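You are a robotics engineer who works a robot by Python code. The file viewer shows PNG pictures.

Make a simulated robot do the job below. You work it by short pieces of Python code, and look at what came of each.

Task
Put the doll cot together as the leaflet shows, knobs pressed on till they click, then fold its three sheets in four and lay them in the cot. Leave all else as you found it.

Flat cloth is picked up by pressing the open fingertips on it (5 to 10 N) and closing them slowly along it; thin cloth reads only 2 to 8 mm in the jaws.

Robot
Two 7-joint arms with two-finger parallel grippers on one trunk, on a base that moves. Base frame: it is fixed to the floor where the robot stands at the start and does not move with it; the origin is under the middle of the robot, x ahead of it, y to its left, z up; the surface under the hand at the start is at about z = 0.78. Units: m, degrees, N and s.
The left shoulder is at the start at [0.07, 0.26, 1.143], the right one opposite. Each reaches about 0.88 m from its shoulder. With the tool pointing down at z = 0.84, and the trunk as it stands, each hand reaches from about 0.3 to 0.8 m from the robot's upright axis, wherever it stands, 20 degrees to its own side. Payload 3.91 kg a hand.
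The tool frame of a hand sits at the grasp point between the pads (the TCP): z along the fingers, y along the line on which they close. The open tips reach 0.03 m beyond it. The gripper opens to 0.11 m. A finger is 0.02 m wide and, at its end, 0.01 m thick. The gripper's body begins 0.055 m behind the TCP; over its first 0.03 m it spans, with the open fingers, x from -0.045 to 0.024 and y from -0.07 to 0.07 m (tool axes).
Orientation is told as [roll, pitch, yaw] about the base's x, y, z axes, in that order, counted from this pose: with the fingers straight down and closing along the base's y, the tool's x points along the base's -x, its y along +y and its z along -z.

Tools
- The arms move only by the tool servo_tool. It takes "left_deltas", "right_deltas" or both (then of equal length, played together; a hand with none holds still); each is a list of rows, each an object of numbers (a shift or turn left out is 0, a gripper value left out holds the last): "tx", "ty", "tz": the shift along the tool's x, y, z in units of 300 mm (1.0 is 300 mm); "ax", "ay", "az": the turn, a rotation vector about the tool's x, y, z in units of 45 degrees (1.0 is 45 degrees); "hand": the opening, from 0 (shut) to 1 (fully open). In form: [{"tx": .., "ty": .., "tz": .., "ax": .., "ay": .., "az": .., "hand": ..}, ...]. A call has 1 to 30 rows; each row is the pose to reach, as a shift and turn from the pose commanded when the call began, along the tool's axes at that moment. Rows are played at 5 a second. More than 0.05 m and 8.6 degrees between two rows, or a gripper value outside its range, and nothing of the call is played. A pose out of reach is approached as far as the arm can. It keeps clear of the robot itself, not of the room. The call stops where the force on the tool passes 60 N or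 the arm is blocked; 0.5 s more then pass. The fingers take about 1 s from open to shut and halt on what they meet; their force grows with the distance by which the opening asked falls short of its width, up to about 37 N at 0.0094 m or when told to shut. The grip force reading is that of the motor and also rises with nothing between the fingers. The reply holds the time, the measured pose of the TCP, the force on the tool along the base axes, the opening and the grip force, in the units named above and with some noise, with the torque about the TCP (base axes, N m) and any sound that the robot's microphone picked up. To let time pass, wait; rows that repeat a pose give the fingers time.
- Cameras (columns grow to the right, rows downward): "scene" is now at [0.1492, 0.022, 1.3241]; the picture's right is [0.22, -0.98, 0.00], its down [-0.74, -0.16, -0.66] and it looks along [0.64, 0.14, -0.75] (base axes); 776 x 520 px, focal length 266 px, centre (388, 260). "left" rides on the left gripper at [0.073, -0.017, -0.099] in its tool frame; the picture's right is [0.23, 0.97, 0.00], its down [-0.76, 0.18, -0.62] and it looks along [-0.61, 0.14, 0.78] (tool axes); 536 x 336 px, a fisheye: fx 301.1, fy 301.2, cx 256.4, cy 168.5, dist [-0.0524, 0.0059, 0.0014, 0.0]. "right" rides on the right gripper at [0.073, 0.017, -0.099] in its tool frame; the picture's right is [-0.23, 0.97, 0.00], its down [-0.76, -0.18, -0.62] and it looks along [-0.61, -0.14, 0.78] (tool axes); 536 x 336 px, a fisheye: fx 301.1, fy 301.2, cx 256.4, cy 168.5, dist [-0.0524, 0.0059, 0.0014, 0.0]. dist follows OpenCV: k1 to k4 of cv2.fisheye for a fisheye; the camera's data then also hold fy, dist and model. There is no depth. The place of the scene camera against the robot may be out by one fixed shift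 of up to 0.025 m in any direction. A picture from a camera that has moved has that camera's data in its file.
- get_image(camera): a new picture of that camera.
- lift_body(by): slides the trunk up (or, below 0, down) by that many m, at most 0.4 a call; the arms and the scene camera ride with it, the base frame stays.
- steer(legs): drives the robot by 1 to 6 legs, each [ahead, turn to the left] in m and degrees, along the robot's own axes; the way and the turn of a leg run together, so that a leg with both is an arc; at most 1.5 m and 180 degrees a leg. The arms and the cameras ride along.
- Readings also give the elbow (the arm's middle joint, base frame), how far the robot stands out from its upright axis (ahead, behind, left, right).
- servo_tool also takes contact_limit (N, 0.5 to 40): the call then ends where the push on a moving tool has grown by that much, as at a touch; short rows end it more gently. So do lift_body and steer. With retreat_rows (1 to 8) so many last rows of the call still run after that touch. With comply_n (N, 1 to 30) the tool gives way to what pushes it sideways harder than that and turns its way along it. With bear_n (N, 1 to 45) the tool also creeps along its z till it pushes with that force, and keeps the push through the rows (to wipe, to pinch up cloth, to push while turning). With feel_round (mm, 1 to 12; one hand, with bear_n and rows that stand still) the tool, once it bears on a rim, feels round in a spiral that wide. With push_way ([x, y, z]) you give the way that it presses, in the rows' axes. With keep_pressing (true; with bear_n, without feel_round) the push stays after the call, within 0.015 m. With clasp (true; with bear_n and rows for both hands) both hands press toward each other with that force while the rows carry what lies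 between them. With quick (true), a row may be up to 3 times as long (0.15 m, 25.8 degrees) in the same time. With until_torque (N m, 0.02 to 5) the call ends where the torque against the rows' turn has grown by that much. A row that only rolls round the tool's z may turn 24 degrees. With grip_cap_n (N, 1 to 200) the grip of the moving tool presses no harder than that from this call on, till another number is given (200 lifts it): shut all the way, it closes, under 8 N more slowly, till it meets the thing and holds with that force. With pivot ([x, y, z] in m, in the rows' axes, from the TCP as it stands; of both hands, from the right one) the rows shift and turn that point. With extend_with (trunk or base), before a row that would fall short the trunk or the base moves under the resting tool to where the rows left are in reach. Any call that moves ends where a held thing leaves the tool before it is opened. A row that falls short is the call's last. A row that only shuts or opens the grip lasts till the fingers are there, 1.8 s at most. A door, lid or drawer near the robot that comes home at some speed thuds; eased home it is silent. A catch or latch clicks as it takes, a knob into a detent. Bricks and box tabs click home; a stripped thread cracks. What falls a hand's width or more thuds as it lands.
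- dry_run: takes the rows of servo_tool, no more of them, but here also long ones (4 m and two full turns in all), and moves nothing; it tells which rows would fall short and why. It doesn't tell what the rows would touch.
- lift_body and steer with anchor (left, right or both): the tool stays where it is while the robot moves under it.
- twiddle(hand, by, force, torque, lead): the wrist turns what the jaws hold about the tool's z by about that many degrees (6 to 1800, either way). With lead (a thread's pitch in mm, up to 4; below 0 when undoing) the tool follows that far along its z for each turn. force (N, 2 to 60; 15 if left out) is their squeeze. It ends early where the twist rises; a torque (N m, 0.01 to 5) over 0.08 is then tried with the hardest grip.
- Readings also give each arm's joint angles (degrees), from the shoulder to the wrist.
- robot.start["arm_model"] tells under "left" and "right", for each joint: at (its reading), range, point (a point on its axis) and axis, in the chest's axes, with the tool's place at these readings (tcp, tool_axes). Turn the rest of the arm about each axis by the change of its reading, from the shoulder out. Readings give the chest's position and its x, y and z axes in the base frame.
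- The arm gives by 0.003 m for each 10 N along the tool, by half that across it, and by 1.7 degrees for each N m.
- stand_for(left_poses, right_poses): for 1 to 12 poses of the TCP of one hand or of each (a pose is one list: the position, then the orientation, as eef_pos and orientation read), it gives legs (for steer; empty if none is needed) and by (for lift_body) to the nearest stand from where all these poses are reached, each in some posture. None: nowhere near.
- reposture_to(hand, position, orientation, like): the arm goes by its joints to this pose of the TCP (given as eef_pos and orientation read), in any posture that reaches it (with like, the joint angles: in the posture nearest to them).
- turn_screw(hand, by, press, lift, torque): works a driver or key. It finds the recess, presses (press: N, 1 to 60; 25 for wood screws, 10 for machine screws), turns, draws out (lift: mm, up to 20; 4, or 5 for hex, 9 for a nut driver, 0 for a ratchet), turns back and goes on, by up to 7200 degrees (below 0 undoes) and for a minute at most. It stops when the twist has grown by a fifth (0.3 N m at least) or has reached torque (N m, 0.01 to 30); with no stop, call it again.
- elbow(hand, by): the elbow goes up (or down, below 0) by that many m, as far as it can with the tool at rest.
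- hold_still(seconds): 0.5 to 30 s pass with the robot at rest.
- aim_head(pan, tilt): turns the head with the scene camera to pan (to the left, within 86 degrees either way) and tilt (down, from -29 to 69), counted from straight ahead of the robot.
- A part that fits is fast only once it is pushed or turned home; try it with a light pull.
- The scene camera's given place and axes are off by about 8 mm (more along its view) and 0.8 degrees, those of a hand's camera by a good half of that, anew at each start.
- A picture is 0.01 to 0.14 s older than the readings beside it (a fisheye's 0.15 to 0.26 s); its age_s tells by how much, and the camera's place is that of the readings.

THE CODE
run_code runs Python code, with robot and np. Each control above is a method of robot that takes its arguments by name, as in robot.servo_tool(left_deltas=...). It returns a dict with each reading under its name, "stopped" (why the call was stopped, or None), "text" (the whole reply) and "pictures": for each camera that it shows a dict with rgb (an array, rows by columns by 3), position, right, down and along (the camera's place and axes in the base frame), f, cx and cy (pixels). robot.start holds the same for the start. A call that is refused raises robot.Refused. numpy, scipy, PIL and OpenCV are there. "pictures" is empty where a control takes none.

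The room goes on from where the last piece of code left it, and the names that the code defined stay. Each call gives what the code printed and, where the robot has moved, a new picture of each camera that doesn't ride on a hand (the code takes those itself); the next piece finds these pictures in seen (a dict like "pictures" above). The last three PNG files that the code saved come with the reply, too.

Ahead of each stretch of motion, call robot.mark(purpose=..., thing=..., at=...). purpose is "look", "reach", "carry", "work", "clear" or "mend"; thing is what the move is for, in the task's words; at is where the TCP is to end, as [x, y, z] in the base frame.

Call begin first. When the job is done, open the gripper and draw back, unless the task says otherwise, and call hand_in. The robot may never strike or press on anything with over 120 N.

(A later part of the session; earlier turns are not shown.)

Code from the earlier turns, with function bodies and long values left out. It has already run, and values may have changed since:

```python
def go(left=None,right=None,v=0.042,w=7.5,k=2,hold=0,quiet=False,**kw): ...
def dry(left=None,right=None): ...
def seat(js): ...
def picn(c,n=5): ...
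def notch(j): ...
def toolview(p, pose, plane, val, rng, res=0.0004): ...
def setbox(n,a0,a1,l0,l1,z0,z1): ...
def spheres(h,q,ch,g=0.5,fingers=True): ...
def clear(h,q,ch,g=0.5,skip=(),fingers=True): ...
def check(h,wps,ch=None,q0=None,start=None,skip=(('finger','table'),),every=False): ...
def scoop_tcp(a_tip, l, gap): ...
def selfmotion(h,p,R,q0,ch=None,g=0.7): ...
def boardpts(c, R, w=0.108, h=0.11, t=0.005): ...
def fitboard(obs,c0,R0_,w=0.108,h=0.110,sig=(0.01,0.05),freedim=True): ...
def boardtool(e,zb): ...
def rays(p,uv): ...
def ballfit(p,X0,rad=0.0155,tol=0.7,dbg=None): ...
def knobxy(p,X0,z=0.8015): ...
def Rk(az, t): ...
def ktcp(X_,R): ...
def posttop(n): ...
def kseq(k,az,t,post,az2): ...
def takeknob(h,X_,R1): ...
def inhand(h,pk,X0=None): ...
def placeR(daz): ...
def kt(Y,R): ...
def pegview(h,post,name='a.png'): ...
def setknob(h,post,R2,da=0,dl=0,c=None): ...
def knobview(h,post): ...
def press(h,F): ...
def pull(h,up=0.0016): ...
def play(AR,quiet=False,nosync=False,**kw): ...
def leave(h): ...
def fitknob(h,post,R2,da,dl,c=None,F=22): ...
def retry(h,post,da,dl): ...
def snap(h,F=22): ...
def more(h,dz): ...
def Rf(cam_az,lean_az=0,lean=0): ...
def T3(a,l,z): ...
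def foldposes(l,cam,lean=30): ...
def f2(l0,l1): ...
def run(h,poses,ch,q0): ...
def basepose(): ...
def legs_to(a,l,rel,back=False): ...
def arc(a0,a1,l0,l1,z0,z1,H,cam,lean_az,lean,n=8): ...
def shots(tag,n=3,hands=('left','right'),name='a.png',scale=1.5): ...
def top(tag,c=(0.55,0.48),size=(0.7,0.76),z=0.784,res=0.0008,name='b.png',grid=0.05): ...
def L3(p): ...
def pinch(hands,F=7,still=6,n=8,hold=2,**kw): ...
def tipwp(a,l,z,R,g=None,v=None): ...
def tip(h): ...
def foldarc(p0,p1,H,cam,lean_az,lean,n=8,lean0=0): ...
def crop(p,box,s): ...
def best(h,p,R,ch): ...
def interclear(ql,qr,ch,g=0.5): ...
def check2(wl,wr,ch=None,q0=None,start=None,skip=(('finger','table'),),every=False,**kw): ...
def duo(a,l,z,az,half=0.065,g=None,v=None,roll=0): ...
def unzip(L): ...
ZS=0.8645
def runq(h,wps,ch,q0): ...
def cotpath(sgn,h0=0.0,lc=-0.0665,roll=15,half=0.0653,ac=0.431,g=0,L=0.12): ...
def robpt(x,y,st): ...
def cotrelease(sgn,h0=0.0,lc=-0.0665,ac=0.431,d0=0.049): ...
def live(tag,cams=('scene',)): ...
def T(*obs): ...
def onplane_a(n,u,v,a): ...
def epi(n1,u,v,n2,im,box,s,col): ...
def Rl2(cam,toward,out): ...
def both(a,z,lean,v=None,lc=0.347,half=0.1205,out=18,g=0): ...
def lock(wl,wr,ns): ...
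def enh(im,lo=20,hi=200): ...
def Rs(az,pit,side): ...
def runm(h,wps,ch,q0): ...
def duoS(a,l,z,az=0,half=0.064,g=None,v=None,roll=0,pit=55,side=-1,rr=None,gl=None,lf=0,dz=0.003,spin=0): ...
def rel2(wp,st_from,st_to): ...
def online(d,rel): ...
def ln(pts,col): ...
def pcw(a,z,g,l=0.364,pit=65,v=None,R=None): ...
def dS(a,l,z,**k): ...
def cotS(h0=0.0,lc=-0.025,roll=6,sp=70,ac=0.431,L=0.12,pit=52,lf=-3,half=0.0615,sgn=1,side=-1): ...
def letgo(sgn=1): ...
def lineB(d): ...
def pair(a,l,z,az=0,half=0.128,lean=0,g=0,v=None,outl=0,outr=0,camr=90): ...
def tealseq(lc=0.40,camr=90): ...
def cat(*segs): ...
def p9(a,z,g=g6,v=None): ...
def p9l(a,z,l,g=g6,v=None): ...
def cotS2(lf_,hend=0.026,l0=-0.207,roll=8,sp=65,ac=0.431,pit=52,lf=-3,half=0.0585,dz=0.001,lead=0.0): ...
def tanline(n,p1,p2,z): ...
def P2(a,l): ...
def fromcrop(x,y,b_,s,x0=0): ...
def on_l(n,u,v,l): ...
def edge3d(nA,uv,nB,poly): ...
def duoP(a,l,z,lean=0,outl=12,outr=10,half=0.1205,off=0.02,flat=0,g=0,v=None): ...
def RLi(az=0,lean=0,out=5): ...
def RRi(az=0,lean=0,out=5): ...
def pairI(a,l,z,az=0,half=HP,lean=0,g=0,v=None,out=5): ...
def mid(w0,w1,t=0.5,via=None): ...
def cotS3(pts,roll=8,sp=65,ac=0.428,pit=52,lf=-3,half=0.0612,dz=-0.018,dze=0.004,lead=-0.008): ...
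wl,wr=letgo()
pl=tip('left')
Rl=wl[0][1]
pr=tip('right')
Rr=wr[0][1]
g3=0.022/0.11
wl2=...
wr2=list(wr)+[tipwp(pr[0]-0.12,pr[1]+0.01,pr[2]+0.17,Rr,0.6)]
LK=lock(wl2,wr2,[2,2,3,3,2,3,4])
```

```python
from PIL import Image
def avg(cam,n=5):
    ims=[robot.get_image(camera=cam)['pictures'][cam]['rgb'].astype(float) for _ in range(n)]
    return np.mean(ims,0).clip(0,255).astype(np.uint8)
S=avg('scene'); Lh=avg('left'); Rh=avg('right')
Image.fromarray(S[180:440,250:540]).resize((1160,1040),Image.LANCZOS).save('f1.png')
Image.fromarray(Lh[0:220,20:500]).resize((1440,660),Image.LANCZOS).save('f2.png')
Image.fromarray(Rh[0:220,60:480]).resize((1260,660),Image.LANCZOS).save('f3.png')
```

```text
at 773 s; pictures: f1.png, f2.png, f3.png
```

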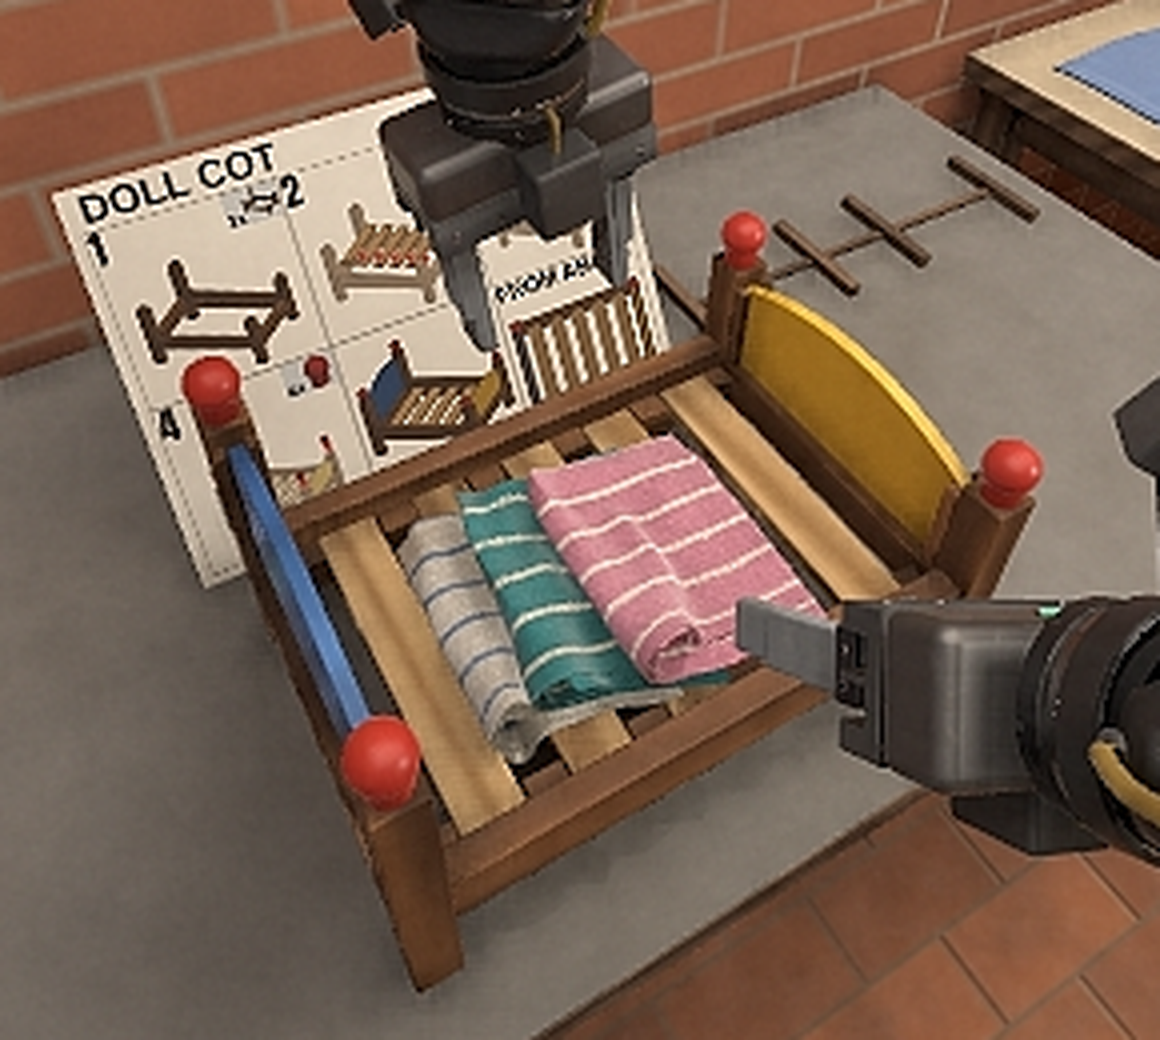

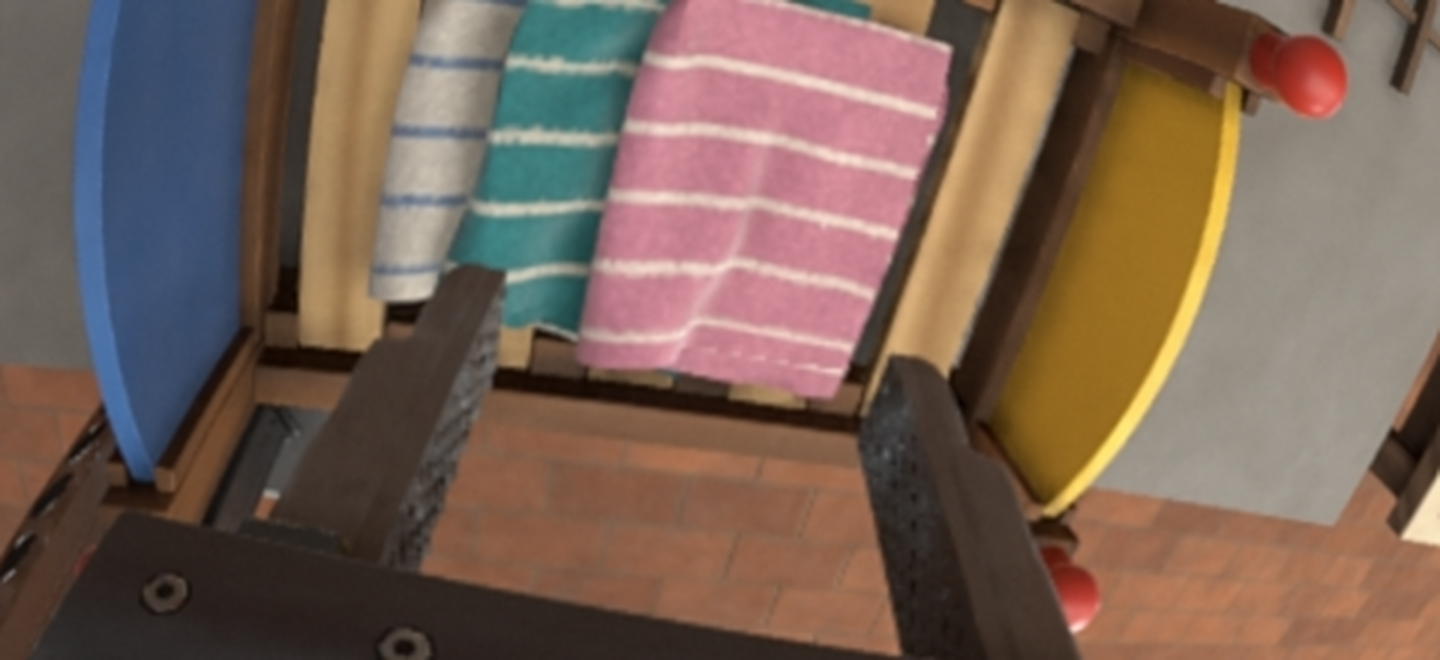

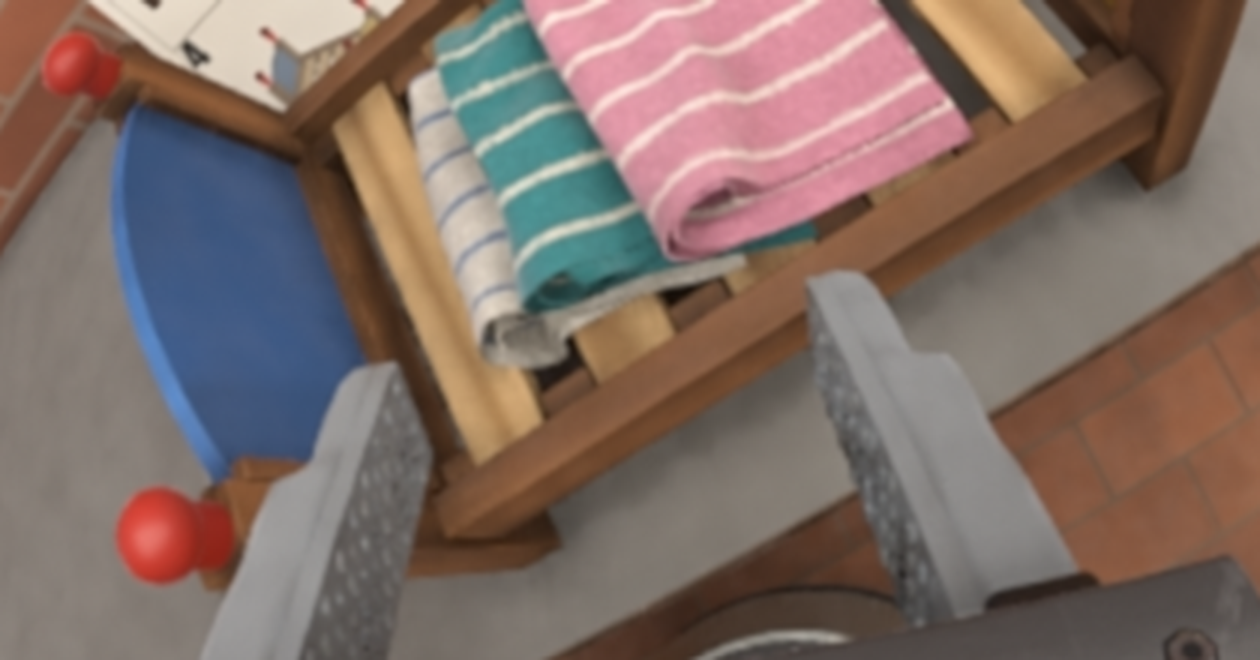

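```python
pl=tip('left'); pr=tip('right')
wlE=[tipwp(0.33,0.10,1.16,Rl,1.0)]
wrE=[tipwp(0.17,-0.12,1.09,Rr,1.0)]
res=check2(wlE,wrE)
dry(left=wlE,right=wrE)
```

```text
7 rows; inter (0.169, 'block', 'finger') ik {'left': 0.023, 'right': 0.026} clear {'left': (0.104, 'finger', 'NL'), 'right': (0.137, 'finger', 'NL')}
  end [ 168.   13. -146.  143.  -22.   26.   75.] [ 133.   24. -146.  143.   -3.  -27.  -30.]
7 rows: left hand would fall short: row 6, 7 (row 6: joint 3, 4 at its end (1 is at the shoulder); short by 0.015 m and 0.0 degrees; the last pose is in reach with the trunk moved by -0.05 m; with extend_with the robot looks for a place from which the rows are in reach)
right hand would fall short: row 3, 4, 5, 6, 7 (row 3: joint 4 at its end (1 is at the shoulder); short by 0.015 m and 0.0 degrees; the last pose is in reach with the trunk moved by 0.1 m; with extend_with the robot looks for a place from which the rows are in reach)
at 773 s; pictures: scene
```

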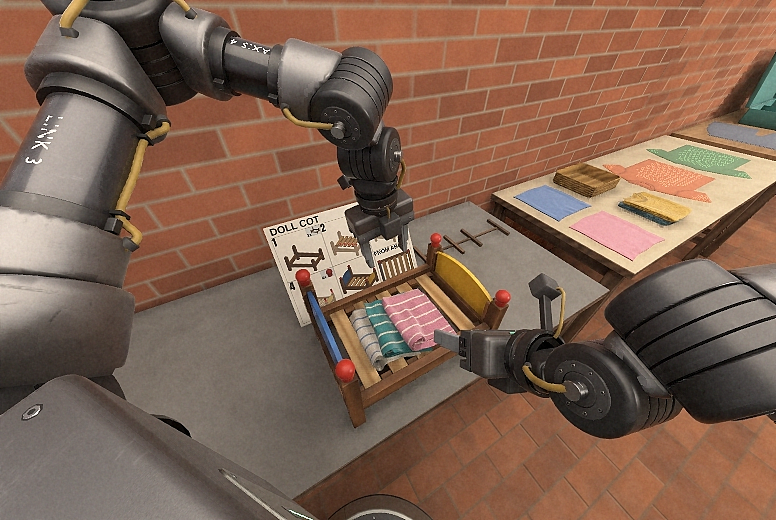

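```python
wlE=[tipwp(0.27,-0.02,1.14,Rl,1.0)]
wrE=[tipwp(0.17,-0.27,1.07,Rr,1.0)]
res=check2(wlE,wrE)
dry(left=wlE,right=wrE)
```

```text
8 rows; inter (0.153, 'finger', 'finger') ik {'left': 0.0, 'right': 0.0} clear {'left': (0.11, 'finger', 'NL'), 'right': (0.117, 'finger', 'NR')}
  end [ 132.   12. -101.  128.  -64.   22.   84.] [ 89.  54. -85. 124. -48. -10. -53.]
8 rows: every row is in reach
at 773 s; pictures: scene
```

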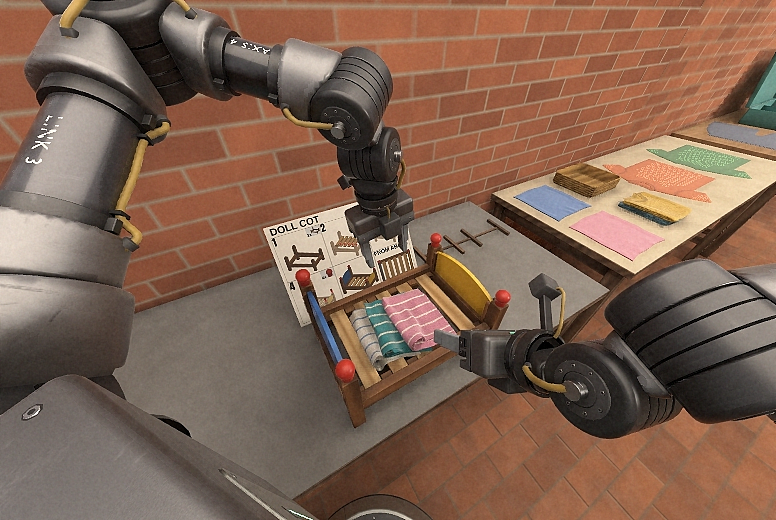

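```python
robot.mark(purpose='clear',thing='doll cot',at=[float(x) for x in wlE[-1][0]])
r=go(left=wlE,right=wrE)
print(tip('left'),tip('right'))
S=avg('scene'); Lh=avg('left'); Rh=avg('right')
Image.fromarray(S[180:440,250:540]).resize((1160,1040),Image.LANCZOS).save('f1.png')
Image.fromarray(np.hstack([Lh,Rh])).resize((1608,504),Image.LANCZOS).save('f2.png')
```

```text
t 775.6 stopped: None base [-0.1074, 0.242, -33.4] chest z 1.2584
  left [0.255, 0.0827, 1.1699] [8.3, 3.1, -158.0] F [-0.4, 0.2, -0.2] T [-0.03, -0.06, 0.03] w 0.1084 gf 0.0 q [131.5, 12.3, -100.9, 128.6, -64.5, 21.8, 84.2] el [0.362, 0.302, 1.503]
  right [0.2354, -0.1972, 1.0908] [-24.3, 41.4, 167.1] F [-0.3, 0.0, 0.7] T [-0.03, 0.09, 0.05] w 0.1076 gf 0.0 q [87.7, 53.6, -82.5, 123.9, -49.8, -9.6, -53.1] el [-0.143, -0.392, 1.252]
  >> left joints allow a turn about the tool's z of: [250.0, -80.0] | right joints allow a turn about the tool's z of: [220.0, -120.0]
[ 0.2693 -0.0199  1.1403] [ 0.1696 -0.2692  1.0703]
at 776 s; pictures: scene, f1.png, f2.png
```

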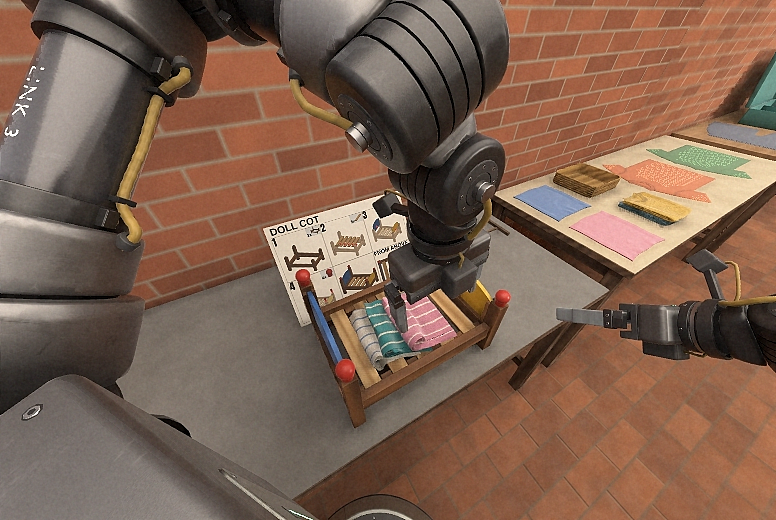

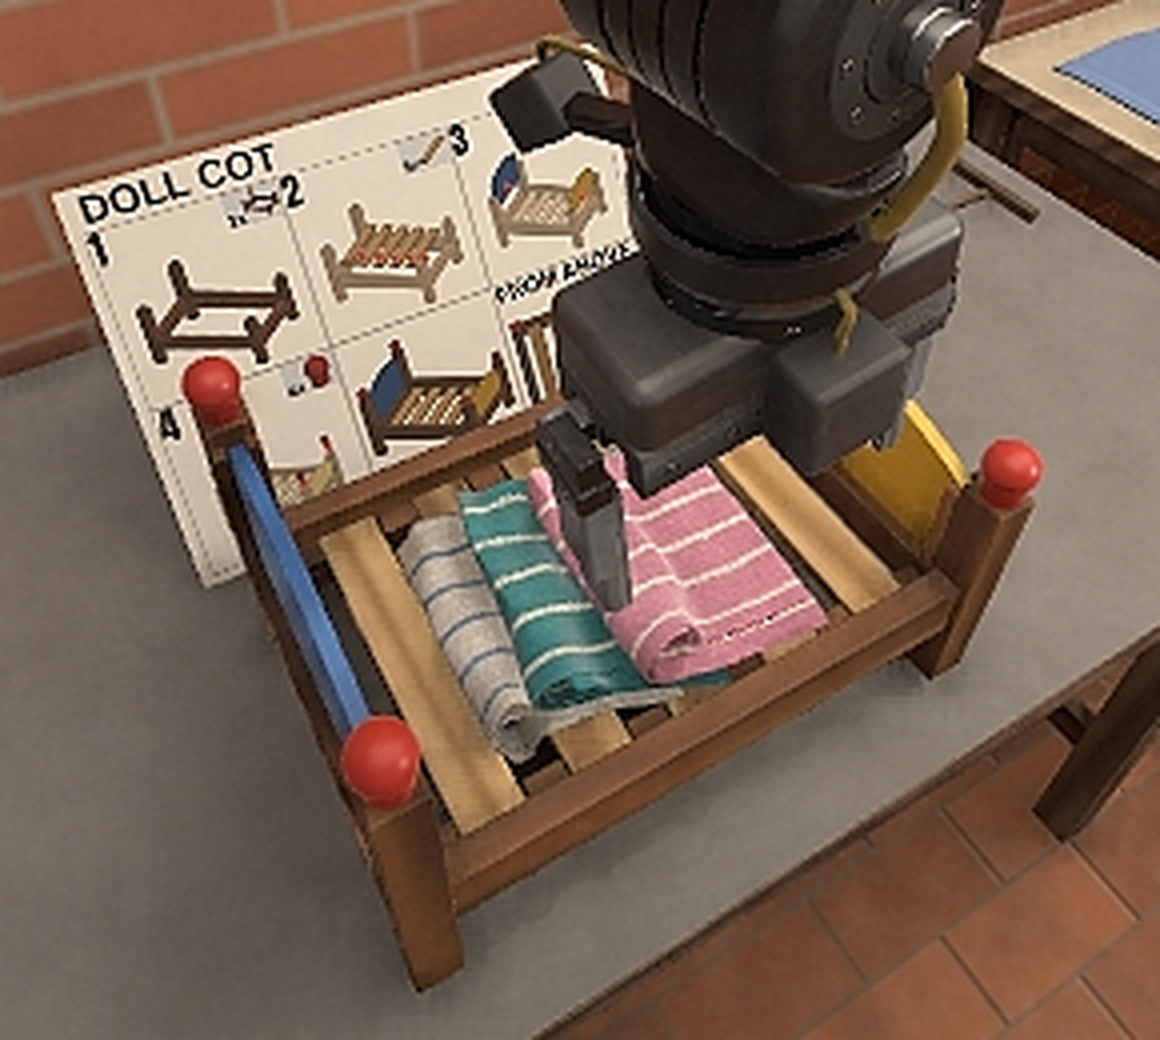

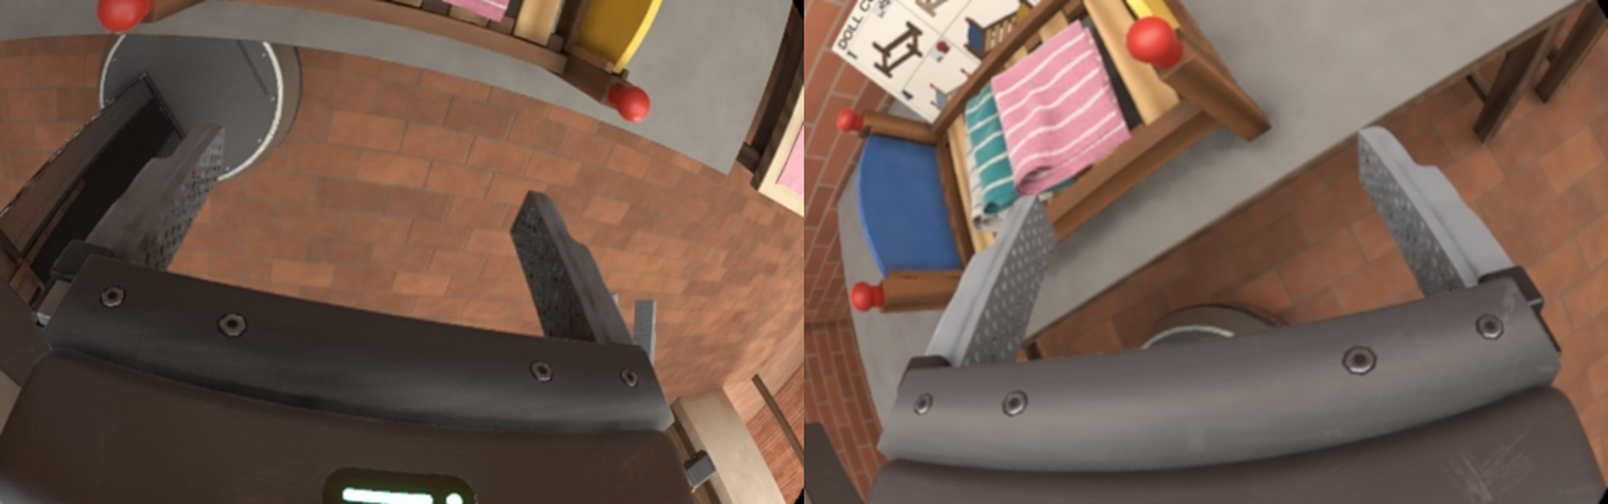

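Request:
hand_in()

```text
Handed in.
```

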